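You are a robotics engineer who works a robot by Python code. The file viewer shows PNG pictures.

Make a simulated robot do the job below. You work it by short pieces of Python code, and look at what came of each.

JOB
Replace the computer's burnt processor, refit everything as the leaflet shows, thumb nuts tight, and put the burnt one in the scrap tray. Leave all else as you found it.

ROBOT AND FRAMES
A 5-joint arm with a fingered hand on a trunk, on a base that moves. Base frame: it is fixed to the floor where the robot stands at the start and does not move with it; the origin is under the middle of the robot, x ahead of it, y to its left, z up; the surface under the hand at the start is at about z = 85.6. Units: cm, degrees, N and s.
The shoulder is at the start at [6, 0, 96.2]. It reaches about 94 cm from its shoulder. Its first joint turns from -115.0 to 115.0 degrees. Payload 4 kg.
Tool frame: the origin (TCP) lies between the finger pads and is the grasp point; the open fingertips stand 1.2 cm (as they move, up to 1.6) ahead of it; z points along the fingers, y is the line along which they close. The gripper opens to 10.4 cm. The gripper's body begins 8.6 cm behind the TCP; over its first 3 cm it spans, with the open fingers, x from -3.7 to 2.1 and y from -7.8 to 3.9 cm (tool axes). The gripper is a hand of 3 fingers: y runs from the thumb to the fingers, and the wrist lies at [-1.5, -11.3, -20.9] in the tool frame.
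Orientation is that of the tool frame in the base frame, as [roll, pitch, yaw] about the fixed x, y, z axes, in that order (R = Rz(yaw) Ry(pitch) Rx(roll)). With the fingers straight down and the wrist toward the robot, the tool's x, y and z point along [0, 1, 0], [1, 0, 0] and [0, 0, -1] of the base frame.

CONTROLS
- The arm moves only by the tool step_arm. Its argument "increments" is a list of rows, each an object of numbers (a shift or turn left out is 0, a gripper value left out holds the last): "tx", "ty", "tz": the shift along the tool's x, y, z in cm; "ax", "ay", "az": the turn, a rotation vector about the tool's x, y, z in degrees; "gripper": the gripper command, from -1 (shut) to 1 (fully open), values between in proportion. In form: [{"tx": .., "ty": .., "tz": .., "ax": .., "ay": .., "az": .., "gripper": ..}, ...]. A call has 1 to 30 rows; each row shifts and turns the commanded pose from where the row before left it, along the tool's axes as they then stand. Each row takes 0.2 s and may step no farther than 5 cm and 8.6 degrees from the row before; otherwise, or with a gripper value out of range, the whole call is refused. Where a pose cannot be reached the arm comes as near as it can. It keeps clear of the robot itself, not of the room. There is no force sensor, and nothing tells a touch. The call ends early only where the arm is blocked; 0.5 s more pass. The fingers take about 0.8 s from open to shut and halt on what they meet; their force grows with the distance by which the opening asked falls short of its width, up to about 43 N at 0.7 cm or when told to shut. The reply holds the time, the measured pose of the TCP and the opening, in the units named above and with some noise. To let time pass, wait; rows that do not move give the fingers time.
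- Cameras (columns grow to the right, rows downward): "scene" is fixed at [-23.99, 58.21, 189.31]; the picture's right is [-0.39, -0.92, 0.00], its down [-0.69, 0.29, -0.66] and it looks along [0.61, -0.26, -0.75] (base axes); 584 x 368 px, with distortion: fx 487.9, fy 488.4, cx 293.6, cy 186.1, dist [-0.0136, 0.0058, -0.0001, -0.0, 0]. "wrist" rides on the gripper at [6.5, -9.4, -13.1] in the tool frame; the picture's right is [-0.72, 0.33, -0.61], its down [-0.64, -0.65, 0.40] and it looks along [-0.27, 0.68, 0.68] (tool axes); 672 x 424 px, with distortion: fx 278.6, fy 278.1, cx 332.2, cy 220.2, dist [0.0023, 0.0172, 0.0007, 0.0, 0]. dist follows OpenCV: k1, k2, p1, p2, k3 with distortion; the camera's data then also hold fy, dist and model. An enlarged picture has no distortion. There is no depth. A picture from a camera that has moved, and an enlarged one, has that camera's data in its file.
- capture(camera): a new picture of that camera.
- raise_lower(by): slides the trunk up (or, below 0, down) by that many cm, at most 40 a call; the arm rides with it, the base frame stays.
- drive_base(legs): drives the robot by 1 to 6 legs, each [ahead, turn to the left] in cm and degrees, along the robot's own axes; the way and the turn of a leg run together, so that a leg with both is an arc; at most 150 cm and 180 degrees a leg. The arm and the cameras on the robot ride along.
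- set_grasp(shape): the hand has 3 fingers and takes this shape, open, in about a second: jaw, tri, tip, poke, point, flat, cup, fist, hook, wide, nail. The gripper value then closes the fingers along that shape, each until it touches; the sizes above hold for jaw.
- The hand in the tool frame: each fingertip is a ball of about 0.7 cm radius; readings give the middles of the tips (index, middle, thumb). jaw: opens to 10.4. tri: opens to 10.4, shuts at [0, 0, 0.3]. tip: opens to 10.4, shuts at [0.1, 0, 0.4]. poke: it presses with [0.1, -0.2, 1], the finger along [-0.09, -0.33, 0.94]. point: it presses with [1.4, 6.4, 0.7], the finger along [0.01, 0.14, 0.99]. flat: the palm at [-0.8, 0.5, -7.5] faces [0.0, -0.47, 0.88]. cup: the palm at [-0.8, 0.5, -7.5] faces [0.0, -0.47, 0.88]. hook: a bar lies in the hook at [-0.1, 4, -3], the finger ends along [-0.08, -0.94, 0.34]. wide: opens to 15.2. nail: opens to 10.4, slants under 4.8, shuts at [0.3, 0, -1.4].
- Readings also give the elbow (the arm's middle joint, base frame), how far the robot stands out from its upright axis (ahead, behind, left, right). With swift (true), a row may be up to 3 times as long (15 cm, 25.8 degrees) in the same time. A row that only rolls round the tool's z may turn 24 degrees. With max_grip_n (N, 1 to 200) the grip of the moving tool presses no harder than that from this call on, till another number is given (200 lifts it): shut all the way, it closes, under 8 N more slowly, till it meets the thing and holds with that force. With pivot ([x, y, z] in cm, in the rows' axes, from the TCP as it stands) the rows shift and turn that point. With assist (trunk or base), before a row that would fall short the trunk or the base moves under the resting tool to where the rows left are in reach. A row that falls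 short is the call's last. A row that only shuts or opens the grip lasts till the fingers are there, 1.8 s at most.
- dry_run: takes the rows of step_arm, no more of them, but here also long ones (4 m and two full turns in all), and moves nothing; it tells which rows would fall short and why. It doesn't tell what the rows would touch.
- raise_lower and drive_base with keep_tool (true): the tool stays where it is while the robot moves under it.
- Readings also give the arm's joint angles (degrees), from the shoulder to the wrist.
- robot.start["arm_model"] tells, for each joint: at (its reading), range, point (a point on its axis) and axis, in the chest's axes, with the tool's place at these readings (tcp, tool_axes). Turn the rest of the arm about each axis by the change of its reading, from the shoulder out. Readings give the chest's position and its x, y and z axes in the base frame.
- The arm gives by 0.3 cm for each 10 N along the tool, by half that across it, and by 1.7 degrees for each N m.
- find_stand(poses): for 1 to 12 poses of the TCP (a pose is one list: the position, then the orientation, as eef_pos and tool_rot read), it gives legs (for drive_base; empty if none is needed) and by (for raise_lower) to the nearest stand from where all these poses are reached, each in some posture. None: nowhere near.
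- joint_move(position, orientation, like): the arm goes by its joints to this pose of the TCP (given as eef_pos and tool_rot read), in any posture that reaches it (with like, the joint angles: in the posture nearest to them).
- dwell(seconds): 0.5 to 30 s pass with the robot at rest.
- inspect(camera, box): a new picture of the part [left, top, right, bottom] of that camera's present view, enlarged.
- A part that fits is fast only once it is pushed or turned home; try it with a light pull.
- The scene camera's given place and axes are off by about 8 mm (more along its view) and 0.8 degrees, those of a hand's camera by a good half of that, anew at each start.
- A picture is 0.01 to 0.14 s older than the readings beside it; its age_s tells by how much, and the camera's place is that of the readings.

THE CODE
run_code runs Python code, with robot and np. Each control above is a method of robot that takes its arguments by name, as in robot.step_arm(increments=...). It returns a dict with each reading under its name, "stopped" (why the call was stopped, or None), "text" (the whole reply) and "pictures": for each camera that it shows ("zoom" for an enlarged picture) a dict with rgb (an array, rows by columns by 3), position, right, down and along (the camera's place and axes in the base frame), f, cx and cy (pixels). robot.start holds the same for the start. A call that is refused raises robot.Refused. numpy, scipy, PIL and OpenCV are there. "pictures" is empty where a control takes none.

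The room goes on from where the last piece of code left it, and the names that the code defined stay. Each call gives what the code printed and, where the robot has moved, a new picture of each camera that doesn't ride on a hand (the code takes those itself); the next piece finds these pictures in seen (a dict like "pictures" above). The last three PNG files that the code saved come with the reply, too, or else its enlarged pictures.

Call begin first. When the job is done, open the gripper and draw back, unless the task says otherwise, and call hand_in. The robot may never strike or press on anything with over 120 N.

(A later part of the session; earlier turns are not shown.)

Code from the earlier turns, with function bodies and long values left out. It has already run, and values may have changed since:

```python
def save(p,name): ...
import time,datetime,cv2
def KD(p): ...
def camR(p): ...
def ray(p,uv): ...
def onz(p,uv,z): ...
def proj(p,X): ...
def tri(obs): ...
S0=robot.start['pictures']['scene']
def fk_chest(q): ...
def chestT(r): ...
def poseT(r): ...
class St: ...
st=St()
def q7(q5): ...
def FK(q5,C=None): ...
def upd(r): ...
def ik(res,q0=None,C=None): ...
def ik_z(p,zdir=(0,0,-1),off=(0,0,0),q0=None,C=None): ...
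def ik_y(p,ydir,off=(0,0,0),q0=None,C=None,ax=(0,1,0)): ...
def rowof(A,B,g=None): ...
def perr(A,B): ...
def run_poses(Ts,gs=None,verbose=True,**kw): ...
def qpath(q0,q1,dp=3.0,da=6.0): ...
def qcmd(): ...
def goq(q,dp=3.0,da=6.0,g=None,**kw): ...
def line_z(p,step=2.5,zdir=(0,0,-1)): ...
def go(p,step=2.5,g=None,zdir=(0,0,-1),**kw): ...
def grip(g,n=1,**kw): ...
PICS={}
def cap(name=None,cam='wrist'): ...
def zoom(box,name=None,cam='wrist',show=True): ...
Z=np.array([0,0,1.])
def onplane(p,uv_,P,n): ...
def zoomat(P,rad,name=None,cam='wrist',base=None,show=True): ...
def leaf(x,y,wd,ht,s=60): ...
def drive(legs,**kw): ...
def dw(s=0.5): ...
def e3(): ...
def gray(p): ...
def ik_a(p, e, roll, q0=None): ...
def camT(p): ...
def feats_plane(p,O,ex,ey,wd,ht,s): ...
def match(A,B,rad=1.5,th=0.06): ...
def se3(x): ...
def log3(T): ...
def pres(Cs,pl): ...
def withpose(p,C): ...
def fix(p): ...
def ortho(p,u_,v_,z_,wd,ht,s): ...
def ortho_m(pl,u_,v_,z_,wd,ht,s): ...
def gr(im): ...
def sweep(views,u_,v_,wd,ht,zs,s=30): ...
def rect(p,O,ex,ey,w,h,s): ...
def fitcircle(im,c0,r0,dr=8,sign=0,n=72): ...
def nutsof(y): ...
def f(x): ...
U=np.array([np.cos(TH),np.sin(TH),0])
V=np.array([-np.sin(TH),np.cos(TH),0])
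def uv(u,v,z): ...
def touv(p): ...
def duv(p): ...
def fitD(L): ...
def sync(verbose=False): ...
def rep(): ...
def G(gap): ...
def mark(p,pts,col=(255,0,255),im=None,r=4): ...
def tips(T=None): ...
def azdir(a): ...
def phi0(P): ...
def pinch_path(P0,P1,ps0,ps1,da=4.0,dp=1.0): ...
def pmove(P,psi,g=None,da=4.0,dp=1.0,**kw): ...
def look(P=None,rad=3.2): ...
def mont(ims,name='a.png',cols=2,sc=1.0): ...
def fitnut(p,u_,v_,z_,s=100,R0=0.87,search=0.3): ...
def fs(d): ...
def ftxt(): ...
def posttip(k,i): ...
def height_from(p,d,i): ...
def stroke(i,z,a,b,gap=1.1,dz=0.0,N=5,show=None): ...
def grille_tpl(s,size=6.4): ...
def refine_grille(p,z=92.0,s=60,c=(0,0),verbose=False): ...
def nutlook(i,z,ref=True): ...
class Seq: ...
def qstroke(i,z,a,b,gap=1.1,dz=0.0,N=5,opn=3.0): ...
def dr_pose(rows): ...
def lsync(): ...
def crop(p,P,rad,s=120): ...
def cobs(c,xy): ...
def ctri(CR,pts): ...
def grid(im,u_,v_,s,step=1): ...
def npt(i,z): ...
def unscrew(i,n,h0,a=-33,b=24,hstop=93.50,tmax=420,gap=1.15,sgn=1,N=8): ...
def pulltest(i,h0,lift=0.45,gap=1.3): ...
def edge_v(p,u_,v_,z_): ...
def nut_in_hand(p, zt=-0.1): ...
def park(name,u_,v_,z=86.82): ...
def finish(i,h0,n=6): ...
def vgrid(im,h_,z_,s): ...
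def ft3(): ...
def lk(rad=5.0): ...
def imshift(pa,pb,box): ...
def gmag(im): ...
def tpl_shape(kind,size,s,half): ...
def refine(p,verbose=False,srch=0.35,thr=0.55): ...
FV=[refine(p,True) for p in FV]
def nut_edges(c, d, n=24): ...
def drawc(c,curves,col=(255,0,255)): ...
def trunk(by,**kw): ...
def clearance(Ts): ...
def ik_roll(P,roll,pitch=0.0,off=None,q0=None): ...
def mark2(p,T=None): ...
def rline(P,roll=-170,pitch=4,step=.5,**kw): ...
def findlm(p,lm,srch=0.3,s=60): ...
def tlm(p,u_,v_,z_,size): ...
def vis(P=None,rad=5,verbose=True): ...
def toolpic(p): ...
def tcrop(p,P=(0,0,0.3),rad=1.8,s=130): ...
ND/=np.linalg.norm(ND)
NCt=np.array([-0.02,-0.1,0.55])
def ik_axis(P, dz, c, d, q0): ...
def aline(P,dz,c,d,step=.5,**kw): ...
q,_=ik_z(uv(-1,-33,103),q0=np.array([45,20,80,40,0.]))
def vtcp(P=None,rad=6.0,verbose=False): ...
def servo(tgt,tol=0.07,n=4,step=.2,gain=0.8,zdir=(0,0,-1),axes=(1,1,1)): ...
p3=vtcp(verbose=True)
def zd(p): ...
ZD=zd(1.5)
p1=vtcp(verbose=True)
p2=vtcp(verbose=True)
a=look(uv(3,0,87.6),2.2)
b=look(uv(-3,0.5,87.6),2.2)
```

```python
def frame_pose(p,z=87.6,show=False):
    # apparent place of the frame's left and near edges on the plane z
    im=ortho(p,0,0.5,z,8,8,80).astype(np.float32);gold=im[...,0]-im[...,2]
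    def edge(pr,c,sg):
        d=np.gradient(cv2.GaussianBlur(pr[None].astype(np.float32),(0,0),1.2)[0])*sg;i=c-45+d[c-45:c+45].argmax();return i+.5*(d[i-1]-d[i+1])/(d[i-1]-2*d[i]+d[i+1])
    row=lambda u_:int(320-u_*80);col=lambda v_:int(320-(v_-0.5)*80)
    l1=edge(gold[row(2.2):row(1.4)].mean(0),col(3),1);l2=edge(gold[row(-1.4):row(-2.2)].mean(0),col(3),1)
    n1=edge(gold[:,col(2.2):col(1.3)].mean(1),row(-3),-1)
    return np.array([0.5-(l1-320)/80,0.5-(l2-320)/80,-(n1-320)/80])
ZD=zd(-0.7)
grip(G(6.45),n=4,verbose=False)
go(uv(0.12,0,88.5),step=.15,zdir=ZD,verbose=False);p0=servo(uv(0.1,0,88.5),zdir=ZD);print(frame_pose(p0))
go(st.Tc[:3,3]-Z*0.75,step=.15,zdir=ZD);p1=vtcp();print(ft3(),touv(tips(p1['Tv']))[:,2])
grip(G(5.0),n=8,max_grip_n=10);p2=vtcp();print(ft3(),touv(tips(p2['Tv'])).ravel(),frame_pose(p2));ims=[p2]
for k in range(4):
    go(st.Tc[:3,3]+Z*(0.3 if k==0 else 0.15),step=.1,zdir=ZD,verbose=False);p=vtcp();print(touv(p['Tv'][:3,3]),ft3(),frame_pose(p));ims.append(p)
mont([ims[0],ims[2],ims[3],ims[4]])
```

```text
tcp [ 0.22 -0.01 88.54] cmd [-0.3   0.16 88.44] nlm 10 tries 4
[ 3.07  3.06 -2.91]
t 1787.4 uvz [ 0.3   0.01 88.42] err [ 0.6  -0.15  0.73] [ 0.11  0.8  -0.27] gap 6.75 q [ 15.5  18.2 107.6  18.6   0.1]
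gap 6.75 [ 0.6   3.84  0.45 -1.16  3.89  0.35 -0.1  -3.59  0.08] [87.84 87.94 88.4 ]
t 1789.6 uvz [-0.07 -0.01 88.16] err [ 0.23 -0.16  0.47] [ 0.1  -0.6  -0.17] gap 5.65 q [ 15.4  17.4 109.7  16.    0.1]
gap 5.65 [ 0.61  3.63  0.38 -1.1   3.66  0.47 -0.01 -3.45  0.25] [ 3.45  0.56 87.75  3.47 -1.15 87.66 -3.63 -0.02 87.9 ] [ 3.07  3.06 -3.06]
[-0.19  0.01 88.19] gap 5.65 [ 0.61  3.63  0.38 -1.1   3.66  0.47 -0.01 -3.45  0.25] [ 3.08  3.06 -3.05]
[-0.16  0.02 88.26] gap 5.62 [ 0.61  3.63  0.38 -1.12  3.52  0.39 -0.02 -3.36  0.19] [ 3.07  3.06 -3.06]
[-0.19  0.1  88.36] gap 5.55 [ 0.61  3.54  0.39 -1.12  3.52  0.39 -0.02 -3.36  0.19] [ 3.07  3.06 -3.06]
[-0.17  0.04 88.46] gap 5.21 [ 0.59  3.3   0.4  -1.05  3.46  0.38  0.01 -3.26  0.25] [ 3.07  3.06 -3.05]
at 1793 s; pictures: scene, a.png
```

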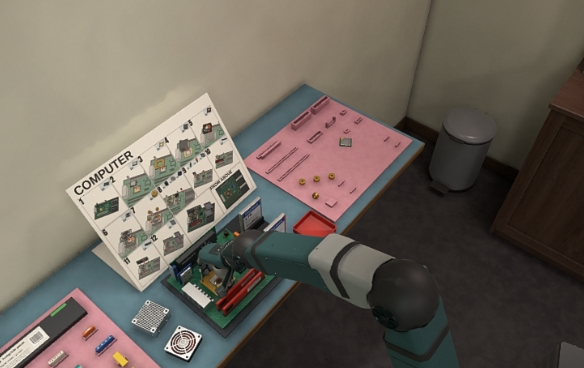

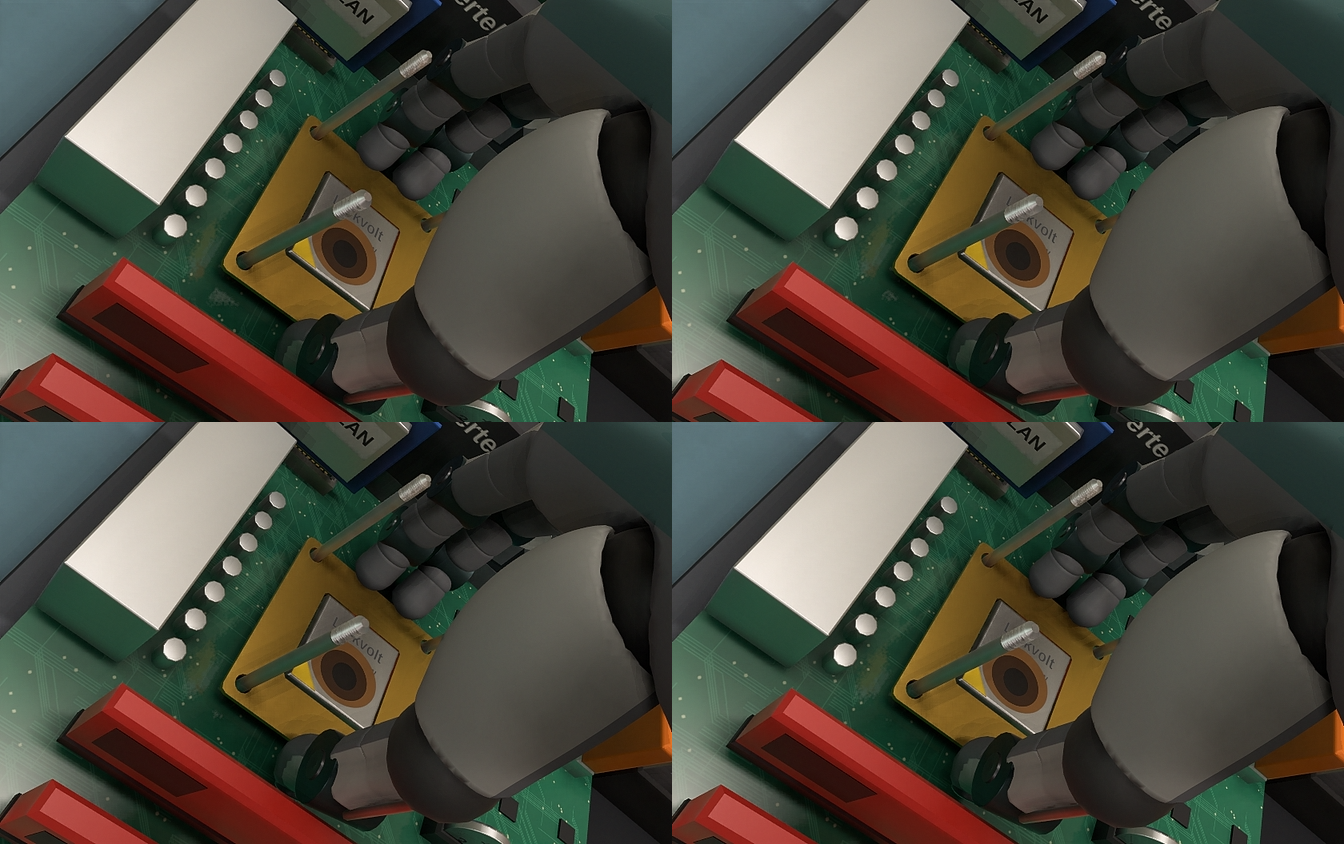

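```python
go(uv(0.1,0,88.7),step=.15,verbose=False);go(uv(0.1,0,95),step=.8,verbose=False)
goq(ik_a(uv(-3,-4,100),40,0),verbose=False);dw(.5);p=refine(look(uv(0,0.5,89),6.5),True)
mont([rect(x,uv(-5.85,2,88.8),-V,Z,9,4.5,70) for x in (FV[0],p)]+[ortho(x,-1,1,87.6,9,9,70)[:420] for x in (FV[0],p)],'b.png')
print(frame_pose(FV[0]),frame_pose(p))
go(uv(0,0,99),verbose=False)
upd(robot.set_grasp(shape='nail'))
for gap in (7.2,6.8,6.4,6.0,5.6,5.2,4.8,4.4,3.75):
    grip(G(gap),n=3,verbose=False,max_grip_n=10);dw(.5);print(gap,ft3())
upd(robot.set_grasp(shape='poke'));print(ft3(),st.r['text'])
a=fix(cap());mont([a,zoomat(st.T[:3,3]+Z*3,8,cam='scene')])
```

```text
lm 16 [0.04 0.07 0.01] [ 0.01  0.03 -0.03] res 0.002 tcp [-2.85 -3.91 99.76]
[ 3.06  3.03 -3.02] [ 3.06  3.05 -3.06]
7.2 gap 7.39 [ 0.06  4.32  0.37 -0.88 -0.39 -4.66  0.06 -4.41  0.27]
6.8 gap 6.67 [ 0.    4.06  0.11 -0.88 -0.39 -4.66 -0.15 -4.21 -0.04]
6.4 gap 6.40 [-0.02  3.81 -0.17 -0.88 -0.39 -4.66  0.03 -3.93 -0.37]
6.0 gap 5.96 [-0.04  3.69 -0.56 -0.88 -0.39 -4.66  0.03 -3.82 -0.57]
5.6 gap 5.58 [ 0.05  3.53 -0.78 -0.99 -0.35 -4.72  0.02 -3.59 -0.88]
5.2 gap 5.14 [-0.04  3.36 -1.11 -0.92 -0.4  -4.7   0.07 -3.52 -1.19]
4.8 gap 4.77 [ 0.14  3.05 -1.43 -0.94 -0.41 -4.68  0.09 -3.15 -1.44]
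4.4 gap 4.38 [ 0.12  2.82 -1.4  -0.94 -0.41 -4.68  0.07 -2.99 -1.46]
3.75 gap 3.70 [ 0.19  2.43 -1.34 -0.94 -0.41 -4.68  0.12 -2.62 -1.46]
gap 0.00 [ 0.21  0.5   0.44 -0.83 -0.41 -4.15  1.11  0.11 -3.93] time: 1816.9
eef_pos: [37.73, 50.32, 98.96]
tool_rot: [-179.9, -0.1, 116.7]
finger_gap: 0.0
shape: poke
fingertips: [[0.21, 0.5, 0.44], [-0.83, -0.41, -4.15], [1.11, 0.11, -3.93]]
joint angles: [15.4, 10.3, 0.0, 100.4, 0.0, 32.4, 0.1]
elbow: [-2.4, 28.56, 129.11]
trunk travel left (down, up): [-47.5, 51.5]
robot x, y, heading: [-15.4, 20.24, 42.3]
stands out: [64.4, 28.6, 32.6, 32.6]
chest position: [-15.59, 19.96, 96.34]
chest axes: [[0.7409, 0.6716, 0.0], [-0.6716, 0.7409, 0.0], [0.0, 0.0, 1.0]]
at 1817 s; pictures: scene, b.png, a.png
```

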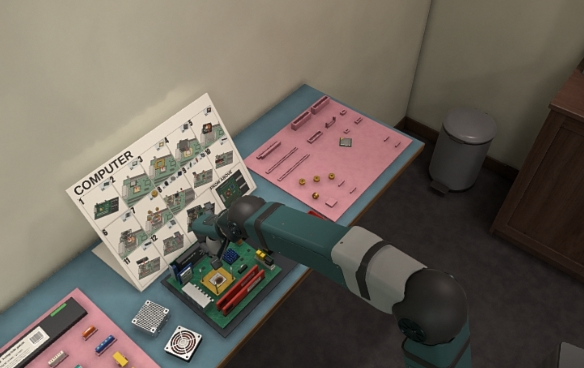

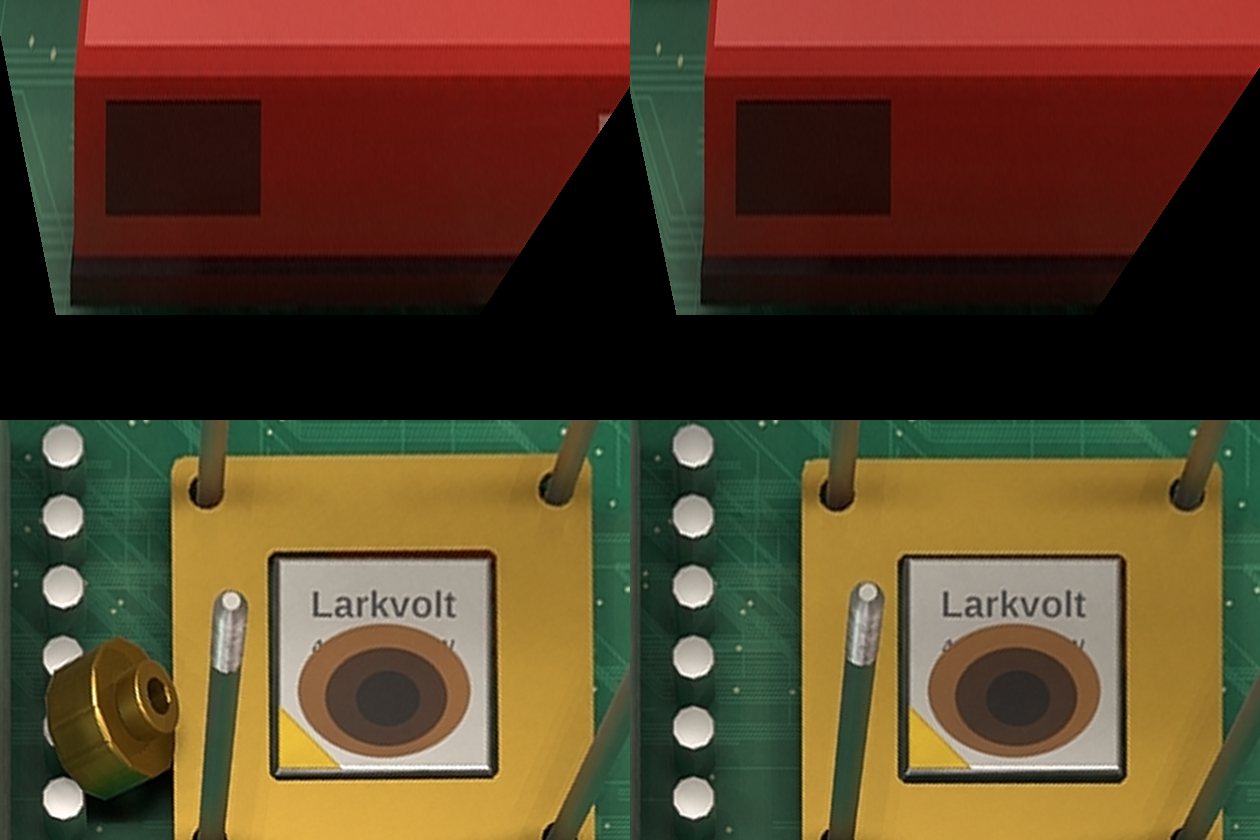

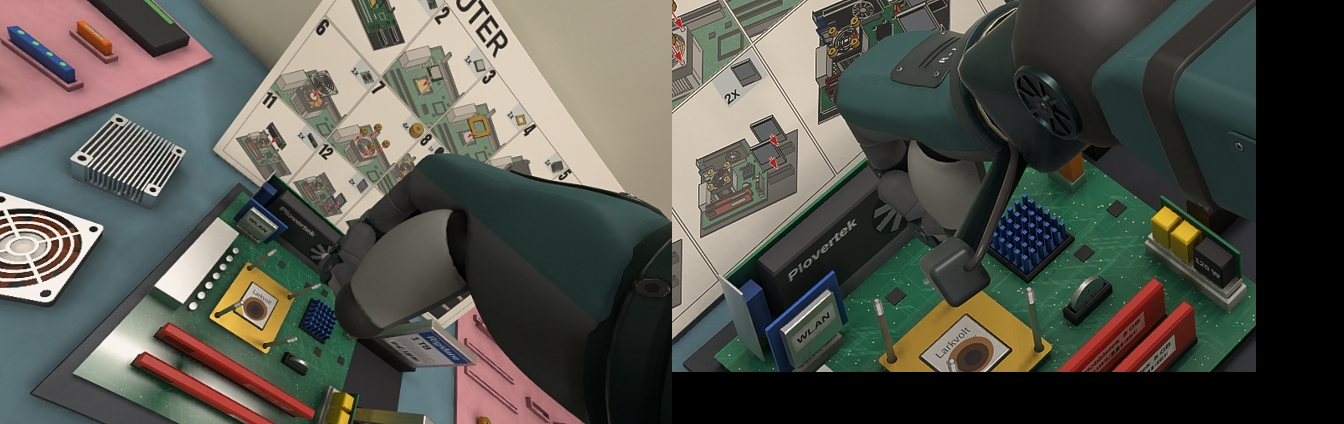

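```python
upd(robot.set_grasp(shape='tip'));grip(G(6.4),n=4,verbose=False);sync();print(ftxt())
go(uv(0.17,0,94),step=1.5,verbose=False);go(uv(0.17,0,90),step=.6,verbose=False);go(uv(0.17,0,88.6),step=.25,verbose=False)
def stat(tag=''):
    p=vtcp();print(tag,'cmd',touv(st.Tc[:3,3]),'vis',touv(p['Tv'][:3,3]),ftxt(),'frame',frame_pose(p));return p
stat()
go(uv(0.12,0,88.05),step=.12,verbose=False);ims=[stat('down')]
for gap in (6.05,5.7):
    grip(G(gap),n=4,verbose=False,max_grip_n=8);ims.append(stat(str(gap)))
go(st.Tc[:3,3]+Z*0.3,step=.1,verbose=False);ims.append(stat('lift'))
mont(ims)
```

```text
gap 6.36 sp 6.53 [0.08 3.89 0.41][-0.02 -4.04  0.33]
 cmd [ 0.17  0.   88.6 ] vis [ 0.18  0.05 88.53] gap 6.32 sp 6.53 [0.08 3.89 0.41][-0.02 -4.04  0.33] frame [ 3.06  3.05 -3.05]
down cmd [ 0.12  0.   88.05] vis [ 0.16  0.   88.12] gap 6.31 sp 6.48 [0.08 3.89 0.41][ 0.01 -3.99  0.32] frame [ 3.06  3.05 -3.02]
6.05 cmd [ 0.12  0.   88.05] vis [ 0.08  0.04 88.12] gap 6.00 sp 6.11 [-0.06  3.74  0.34][ 0.02 -3.77  0.35] frame [ 3.07  3.06 -2.96]
5.7 cmd [ 0.12  0.   88.05] vis [ 0.1   0.05 88.14] gap 5.63 sp 5.75 [0.02 3.5  0.34][ 0.03 -3.65  0.23] frame [ 3.07  3.06 -2.99]
lift cmd [ 0.12  0.   88.35] vis [ 0.09  0.06 88.23] gap 5.68 sp 5.75 [0.02 3.5  0.34][ 0.03 -3.65  0.23] frame [ 3.08  3.07 -3.  ]
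at 1829 s; pictures: scene, a.png
```

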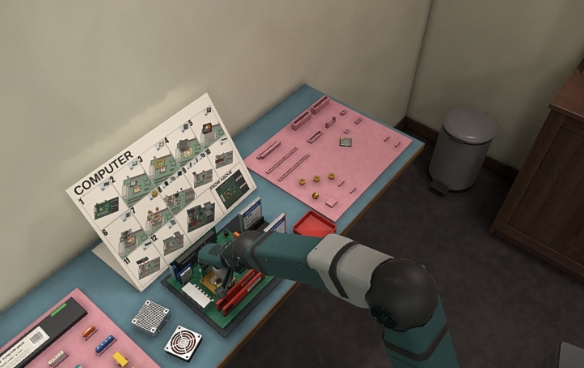

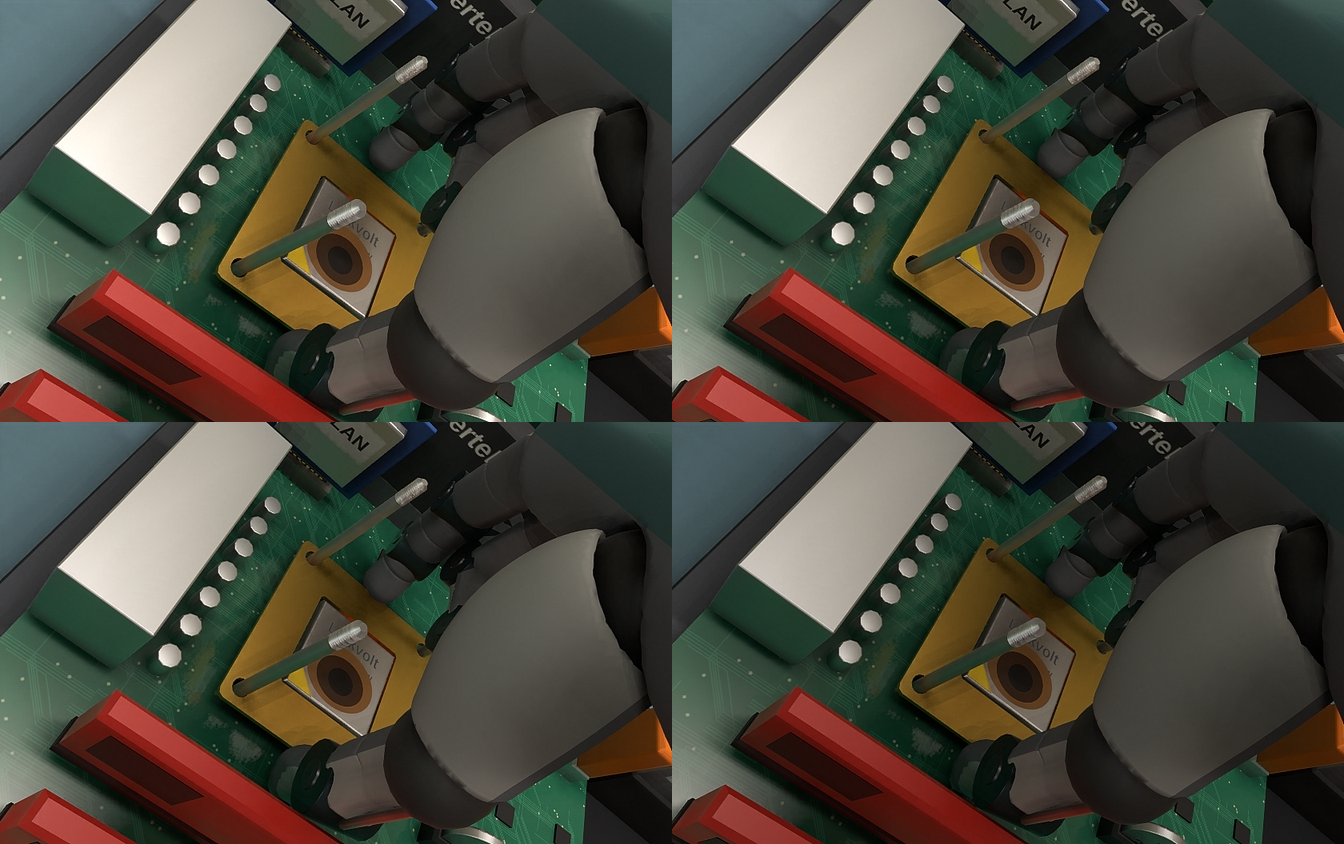

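```python
ims=[]
for k in range(3):
    go(st.Tc[:3,3]+Z*0.15,step=.1,verbose=False);ims.append(stat('lift'))
mont(ims[-2:])
```

```text
lift cmd [ 0.12 -0.   88.5 ] vis [ 0.12 -0.01 88.46] gap 5.53 sp 5.58 [-0.08  3.38  0.37][ 0.   -3.6   0.38] frame [ 3.06  3.05 -2.98]
lift cmd [ 0.12 -0.   88.65] vis [ 0.14 -0.01 88.55] gap 5.52 sp 5.46 [-0.08  3.38  0.37][-0.03 -3.48  0.33] frame [ 3.06  3.05 -2.97]
lift cmd [ 0.12 -0.   88.8 ] vis [ 0.14  0.   88.77] gap 5.70 sp 5.79 [-0.01  3.59  0.37][ 0.01 -3.6   0.38] frame [ 3.06  3.05 -2.98]
at 1831 s; pictures: scene, a.png
```

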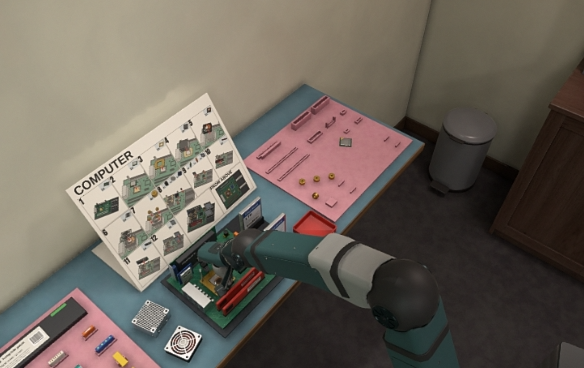

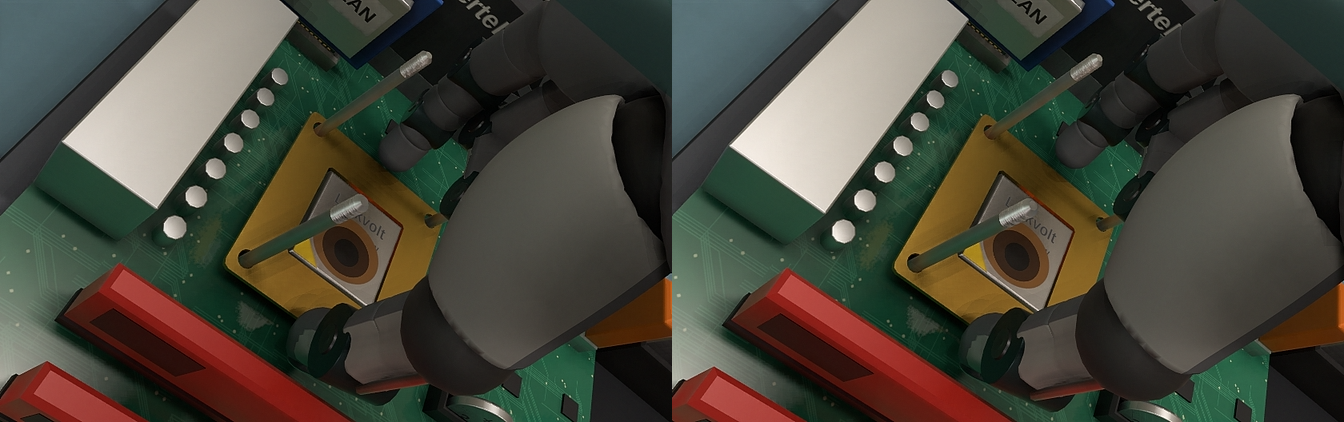

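```python
go(uv(0.1,0,89.6),step=.3,verbose=False);grip(G(4.6),n=3,verbose=False)
ZD=zd(-10);go(uv(-0.05,0,89.8),step=.3,zdir=ZD,verbose=False);dw(.5)
p=stat();print(touv(tips(p['Tv'])).ravel());t=touv(tips(p['Tv']))[0]
go(st.Tc[:3,3]+U*(3.0-t[0])+Z*(88.45-t[2]),step=.2,zdir=ZD,verbose=False);p=stat();print(touv(tips(p['Tv'])).ravel());ims=[p]
for k in range(3):
    go(st.Tc[:3,3]-Z*0.15,step=.1,zdir=ZD,verbose=False);p=stat('press');print(touv(tips(p['Tv']))[0]);ims.append(p)
mont(ims)
```

```text
cmd [-0.05  0.   89.8 ] vis [-0.15 -0.01 89.82] gap 4.52 sp 4.59 [-0.06  3.01  0.33][-0.05 -2.98  0.38] frame [ 3.06  3.05 -2.98]
[ 2.76 -0.08 88.97  0.24 -0.91 94.49 -3.15 -0.04 89.97]
 cmd [ 0.19  0.   89.28] vis [ 0.07 -0.01 89.29] gap 4.54 sp 4.59 [-0.06  3.01  0.33][-0.05 -2.98  0.38] frame [ 3.06  3.05 -3.  ]
[ 2.98 -0.09 88.44  0.45 -0.91 93.96 -2.93 -0.04 89.43]
press cmd [ 0.19  0.   89.13] vis [ 0.18 -0.06 89.18] gap 4.55 sp 4.59 [-0.06  3.01  0.33][-0.05 -2.98  0.38] frame [ 3.06  3.05 -2.99]
[ 3.09 -0.14 88.33]
press cmd [ 0.19 -0.   88.98] vis [ 0.2  -0.06 89.09] gap 4.55 sp 4.59 [-0.06  3.01  0.33][-0.05 -2.98  0.38] frame [ 3.05  2.96 -2.84]
[ 3.11 -0.14 88.24]
press cmd [ 0.19 -0.   88.83] vis [ 0.21 -0.05 88.92] gap 4.54 sp 4.59 [-0.06  3.01  0.33][-0.05 -2.98  0.38] frame [ 3.05  2.9  -2.69]
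[ 3.12 -0.12 88.08]
at 1838 s; pictures: scene, a.png
```

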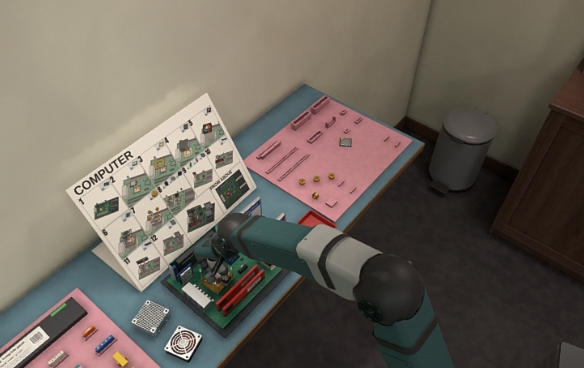

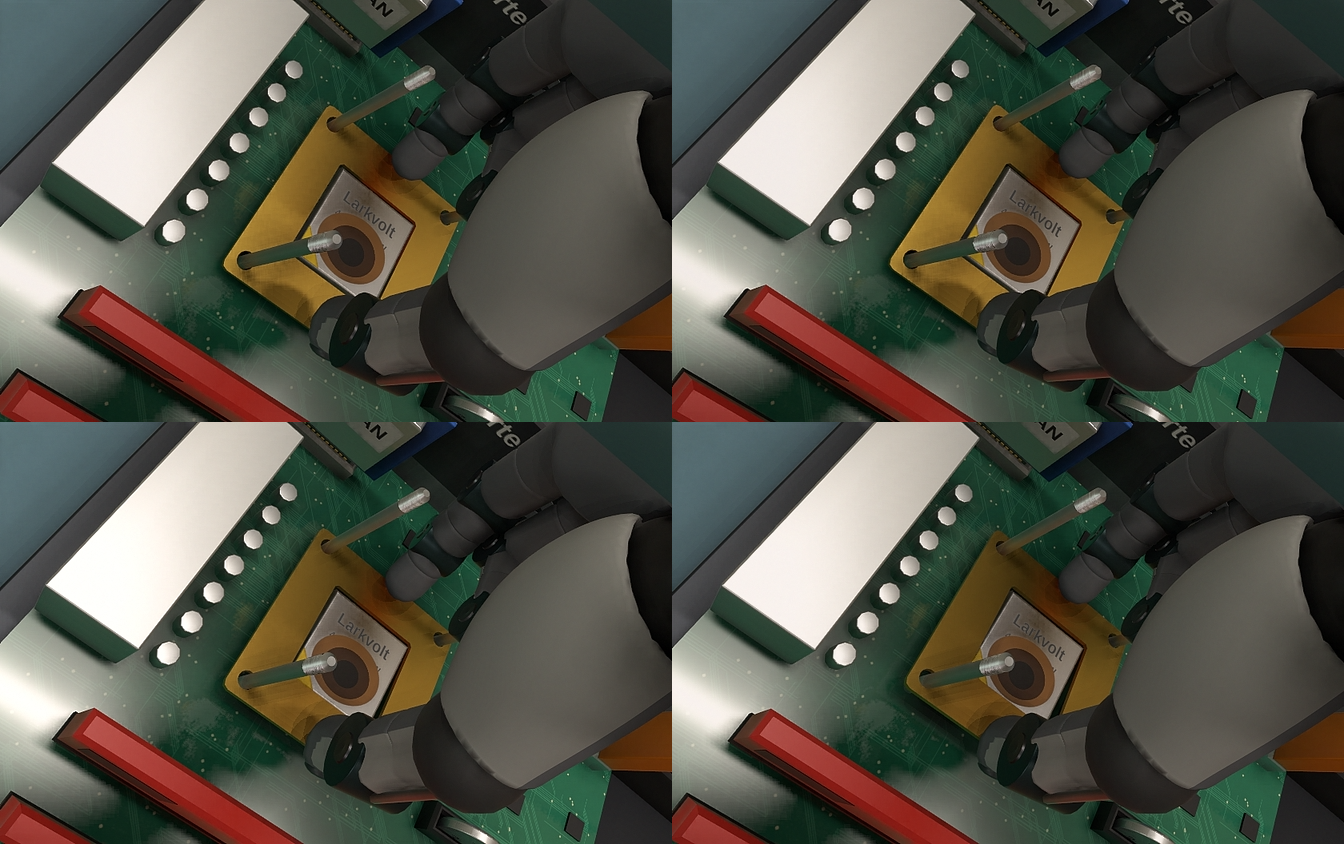

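```python
ims=[]
for k in range(3):
    go(st.Tc[:3,3]-Z*0.13,step=.1,zdir=ZD,verbose=False);p=stat('press');print(touv(tips(p['Tv']))[0])
ims.append(p)
go(st.Tc[:3,3]+Z*1.5,step=.15,zdir=ZD,verbose=False);dw(.5);p=stat('released');ims.append(p)
hp=PICS['hand','nail',-0.1];hq=PICS['hand','tip',0.3]
mont(ims+[cv2.resize(np.asarray(h['rgb']),(672,424)) for h in (hp,hq)])
```

```text
press cmd [ 0.19 -0.   88.7 ] vis [ 0.3  -0.03 88.93] gap 4.47 sp 4.43 [0.   2.85 0.38][-0.05 -2.98  0.38] frame [ 3.05  2.89 -2.7 ]
[ 3.05 -0.05 88.07]
press cmd [ 0.19 -0.   88.57] vis [ 0.26 -0.03 88.89] gap 4.63 sp 4.58 [-0.03  3.    0.3 ][-0.05 -2.98  0.38] frame [ 3.04  2.89 -2.7 ]
[ 3.16 -0.08 88.08]
press cmd [ 0.19 -0.   88.44] vis [ 0.24 -0.02 88.89] gap 4.61 sp 4.66 [-0.07  2.96  0.47][-0.07 -3.1   0.32] frame [ 3.05  2.89 -2.69]
[ 3.08 -0.1  87.93]
released cmd [ 0.19 -0.   89.94] vis [ 0.14 -0.01 89.92] gap 4.72 sp 4.66 [-0.07  2.96  0.47][-0.07 -3.1   0.32] frame [ 3.07  3.05 -3.03]
at 1843 s; pictures: scene, a.png
```

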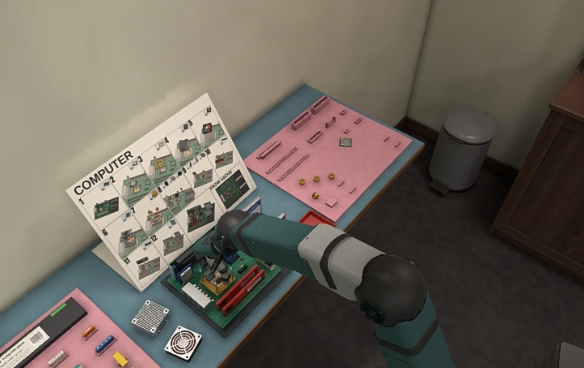

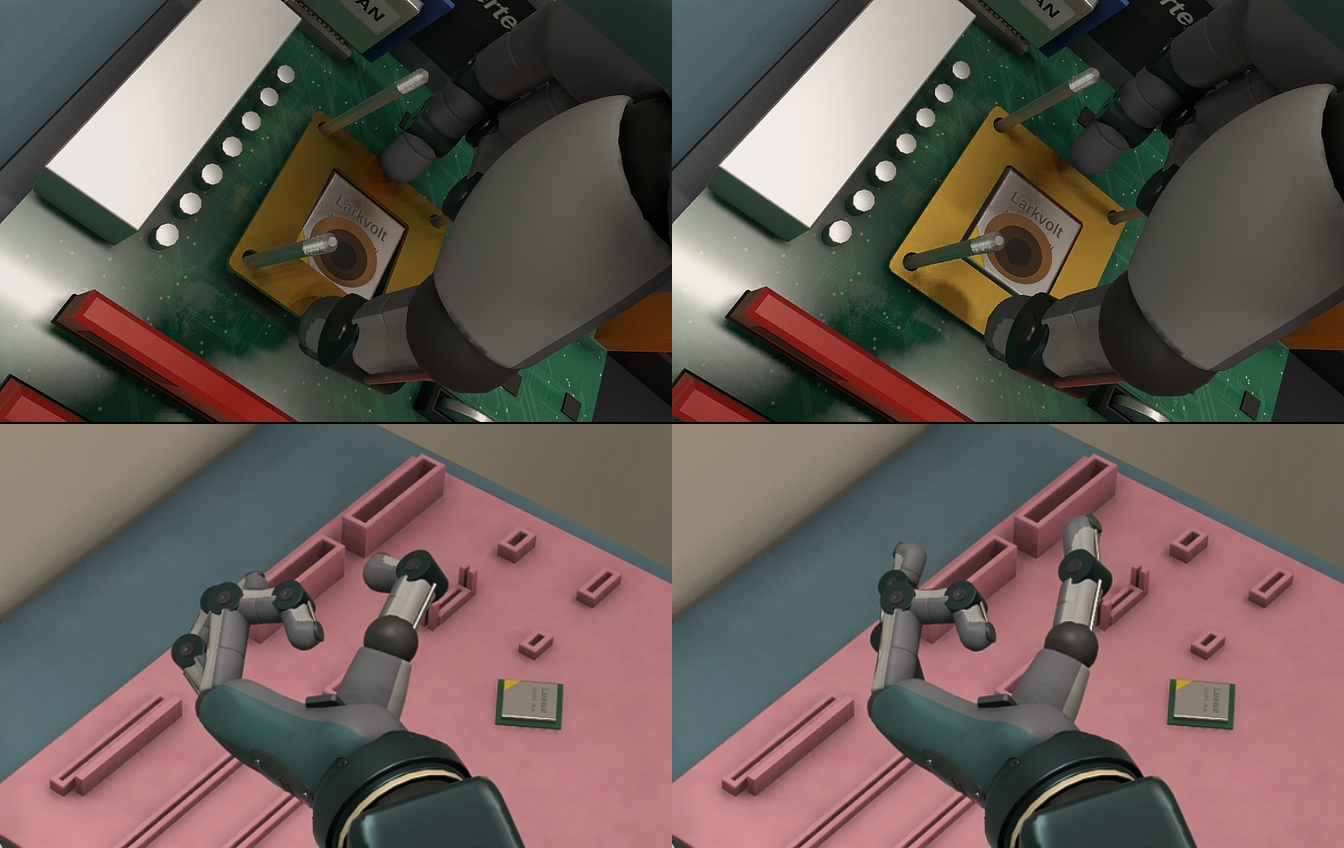

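```python
go(uv(0,0,96),step=1,verbose=False);go(uv(-6,-4,108),step=3,verbose=False)
P=uv(-3,-12,116);dcam=np.array(S0['position'])-P;dcam/=np.linalg.norm(dcam)
q,e=ik(lambda T:np.r_[T[:3,3]-P,30*(T[:3,0]-dcam)],np.array([20,10,110,-60,60.]));print(q,e,proj(S0,P))
qm=ik_a(uv(-3,-10,114),15,20);print(clearance(qpath(qcmd(),qm)),clearance(qpath(qm,q)))
goq(qm,verbose=False);goq(q);ims=[]
for sh,gs in (('tip',(6.0,3.75)),('jaw',(6.0,3.75)),('nail',(6.4,5.8,4.6,3.6))):
    upd(robot.set_grasp(shape=sh))
    for gap in gs:
        grip(G(gap),n=4,verbose=False,max_grip_n=10);r=dw(.5);print(sh,gap,ft3())
        p=zoom(list(proj(S0,st.T[:3,3]-st.T[:3,2]*3)[0]-[50,32])+list(proj(S0,st.T[:3,3]-st.T[:3,2]*3)[0]+[50,32]),cam='scene');p['ft']=np.array(r['fingertips']);PICS['h2',sh,gap]=p
        ims.append(rect(p,st.T[:3,3]-st.T[:3,2]*3,st.T[:3,1],-st.T[:3,2],17,11.5,45))
mont(ims[:4],'a.png');mont(ims[4:],'b.png')
```

```text
[ 30.78  15.16 130.49 -94.73  71.14] 4.831690603168681e-13 [[261.17 176.57]]
min z 107.0, to leaflet 23.6 min z 101.0, to leaflet 22.9
t 1851.7 uvz [ -3.07 -12.04 116.09] err [-0.06 -0.04  0.08] [ 0.14  0.04 -0.03] gap 4.68 q [ 30.8  14.9 130.5 -94.3  71.2]
tip 6.0 gap 5.90 [-0.01  3.72  0.46 -0.89 -0.43 -4.67  0.12 -3.79  0.3 ]
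tip 3.75 gap 3.91 [ 0.03  2.56  0.4  -0.89 -0.43 -4.67  0.11 -2.65  0.34]
jaw 6.0 gap 6.04 [ 0.61  3.72  0.37 -1.08  3.74  0.4   0.03 -3.86  0.31]
jaw 3.75 gap 3.71 [ 0.63  2.7   0.36 -1.07  2.59  0.45 -0.06 -2.7   0.32]
nail 6.4 gap 6.40 [-0.03  3.84 -0.18 -0.91 -0.43 -4.61 -0.03 -3.95 -0.34]
nail 5.8 gap 5.80 [ 0.04  3.51 -0.67 -0.82 -0.42 -4.66 -0.02 -3.71 -0.7 ]
nail 4.6 gap 4.54 [ 0.17  2.95 -1.48 -0.82 -0.42 -4.66  0.1  -3.13 -1.52]
nail 3.6 gap 3.60 [ 0.23  2.53 -1.47 -0.82 -0.42 -4.66  0.19 -2.68 -1.53]
at 1872 s; pictures: scene, a.png, b.png
```

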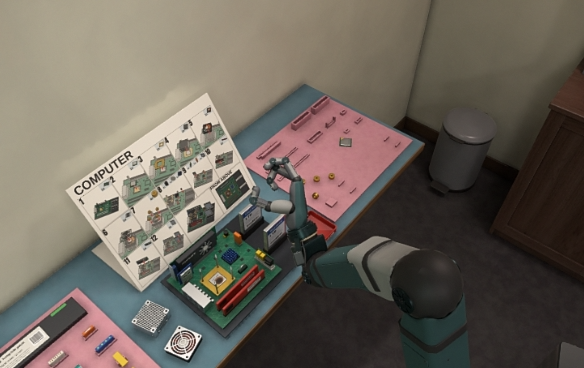

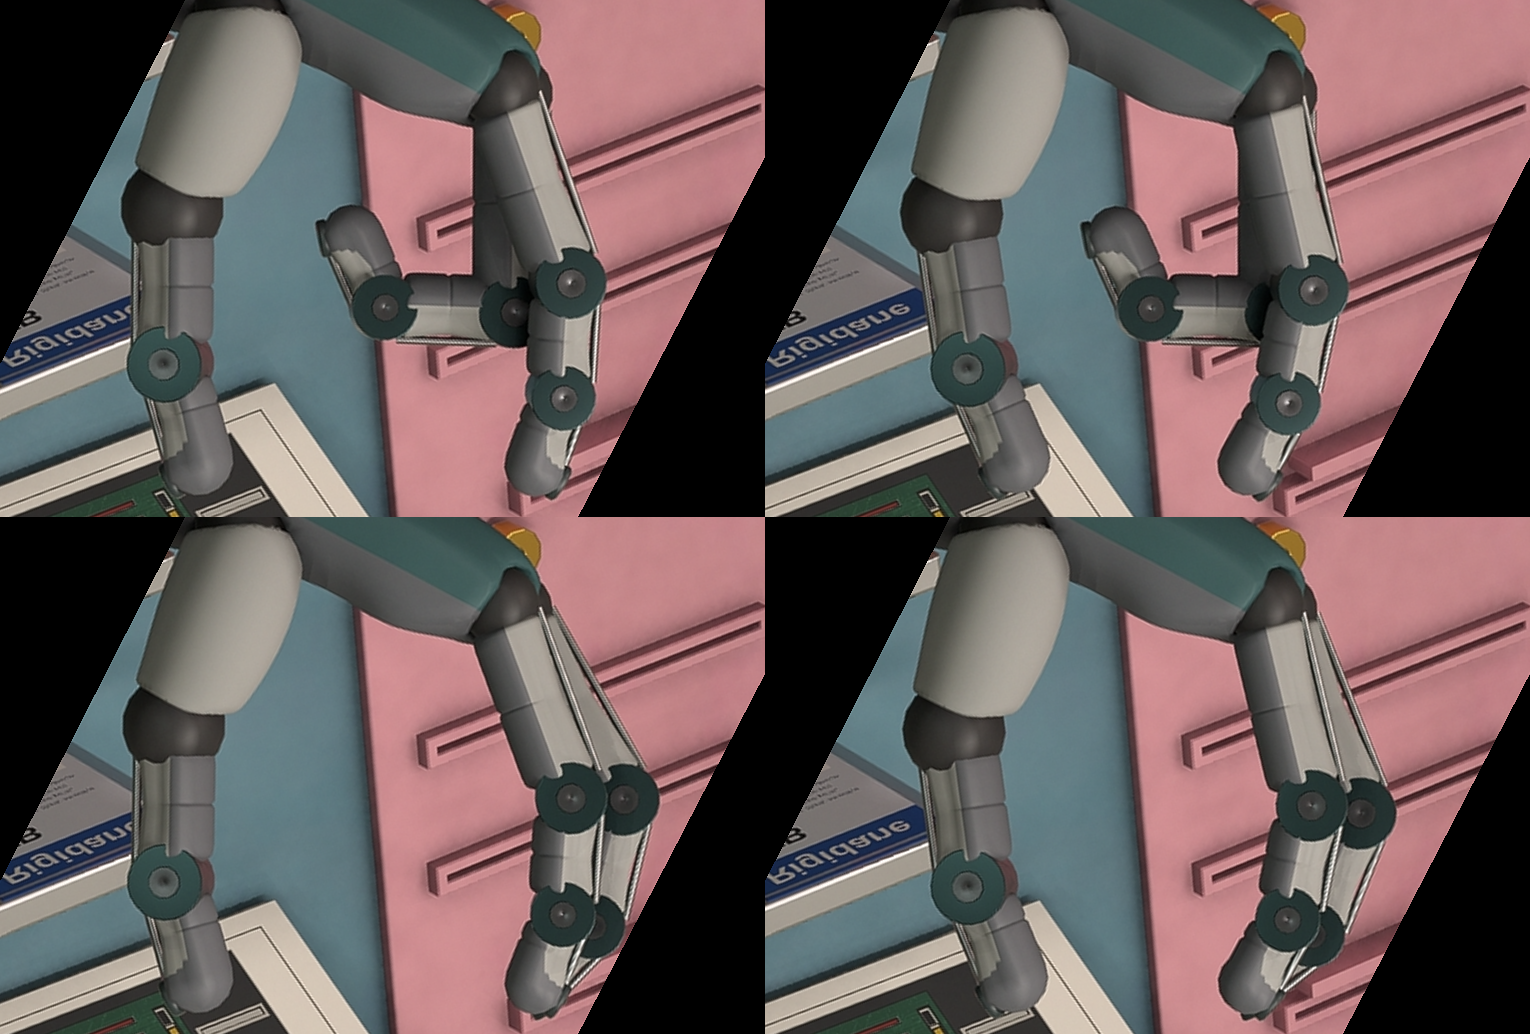

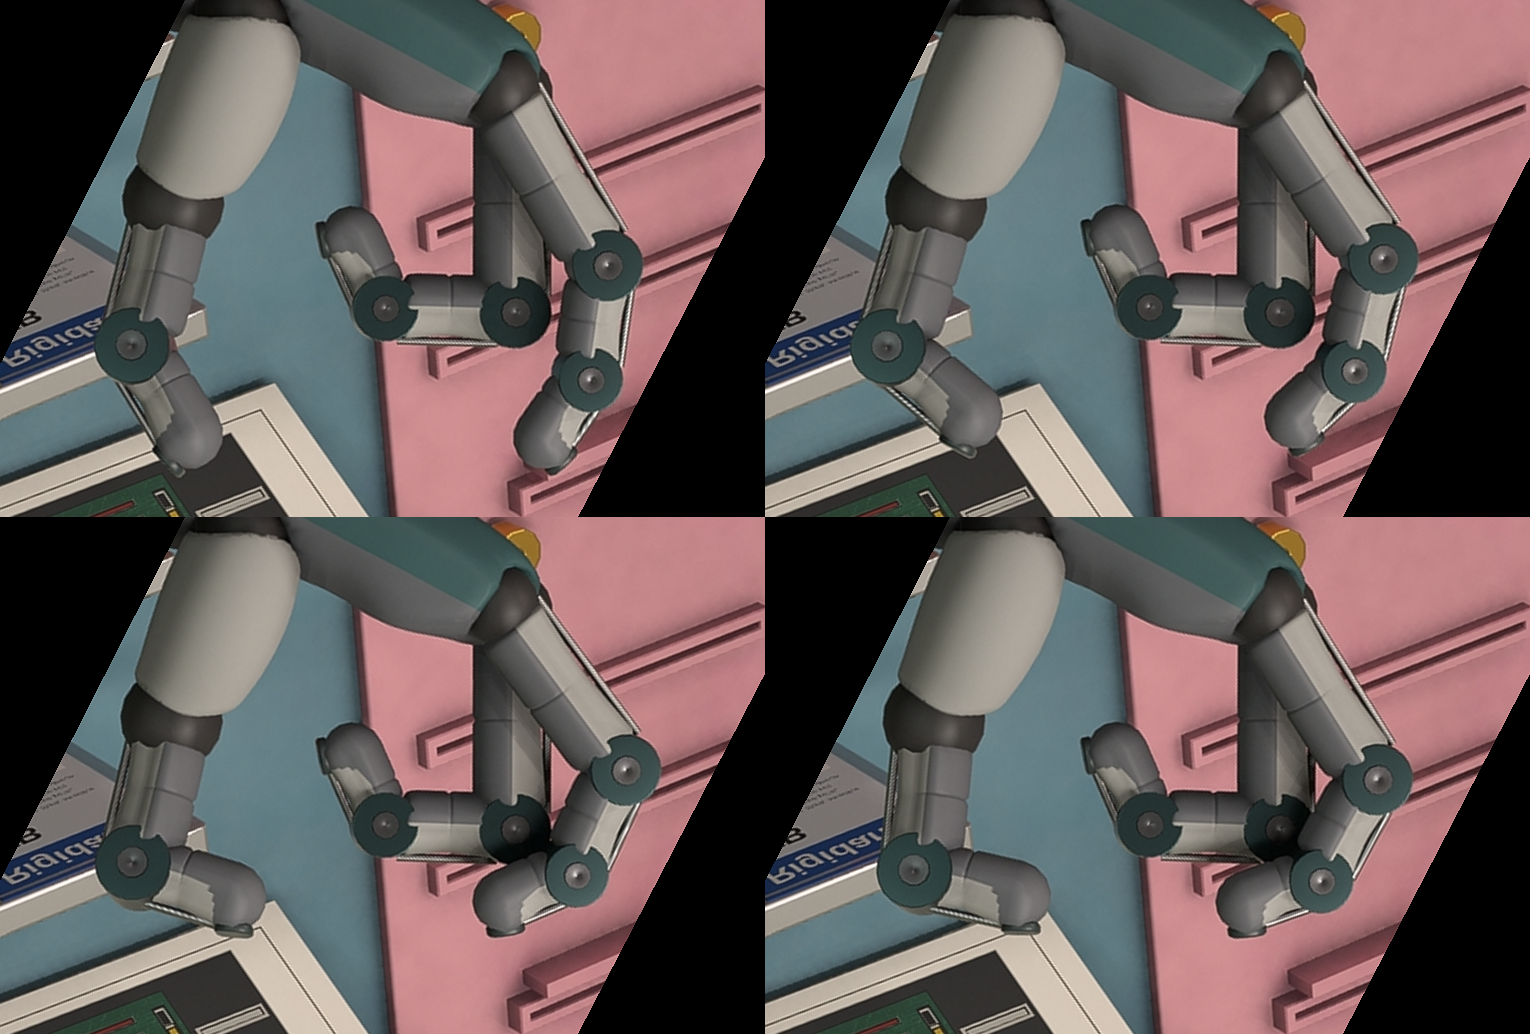

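```python
goq(qm,verbose=False);q,_=ik_z(uv(-3,-3,106),q0=np.array([15,5,100,35,0.]));goq(q,verbose=False)
upd(robot.set_grasp(shape='jaw'));grip(G(5.4),n=4,verbose=False,max_grip_n=8);sync();GAP=5.4
def fpose(uf,zf,pitch,gap,v_=0.1):
    off=np.array([0,gap/2+0.72,0.38]);q,e=ik_z(uv(uf,v_,zf),zd(pitch),off=off,q0=qcmd());assert e<.02;return q
def fgo(uf,zf,pitch,gap,step=.1,g=None,**kw):
    return goq(fpose(uf,zf,pitch,gap),dp=step,da=0.8,g=g,verbose=False,**kw)
def fstat(tag=''):
    p=vtcp();t=touv(tips(p['Tv']));print(tag,'err',duv(p['Tv'][:3,3]-st.Tc[:3,3]),'gap',st.r['finger_gap'],'idx',t[0][[0,2]],'mid',t[1][[0,2]],'th',t[2][[0,2]],'frame',frame_pose(p));return p
go(uv(0.4,0.1,95),step=2,verbose=False);fgo(3.87,91,-1.5,5.4,step=.8);fgo(3.87,88.6,-1.5,5.4,step=.3);ims=[fstat('above')]
for zf in (88.15,87.95,87.8):
    fgo(3.87,zf,-1.5,5.4);ims.append(fstat(str(zf)))
mont(ims)
```

```text
above err [-0.07  0.06 -0.2 ] gap 5.41 idx [ 3.73 88.35] mid [ 3.76 88.31] th [-3.16 88.68] frame [ 3.07  3.05 -3.01]
88.15 err [-0.01  0.01 -0.09] gap 5.41 idx [ 3.79 88.01] mid [ 3.81 87.97] th [-3.11 88.33] frame [ 3.07  3.05 -3.02]
87.95 err [-0.02  0.01 -0.04] gap 5.45 idx [ 3.78 87.85] mid [ 3.81 87.81] th [-3.11 88.19] frame [ 2.96  3.04 -3.06]
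87.8 err [-0.01 -0.07  0.06] gap 5.41 idx [ 3.79 87.8 ] mid [ 3.82 87.76] th [-3.11 88.13] frame [ 2.94  3.04 -3.06]
at 1888 s; pictures: scene, a.png
```

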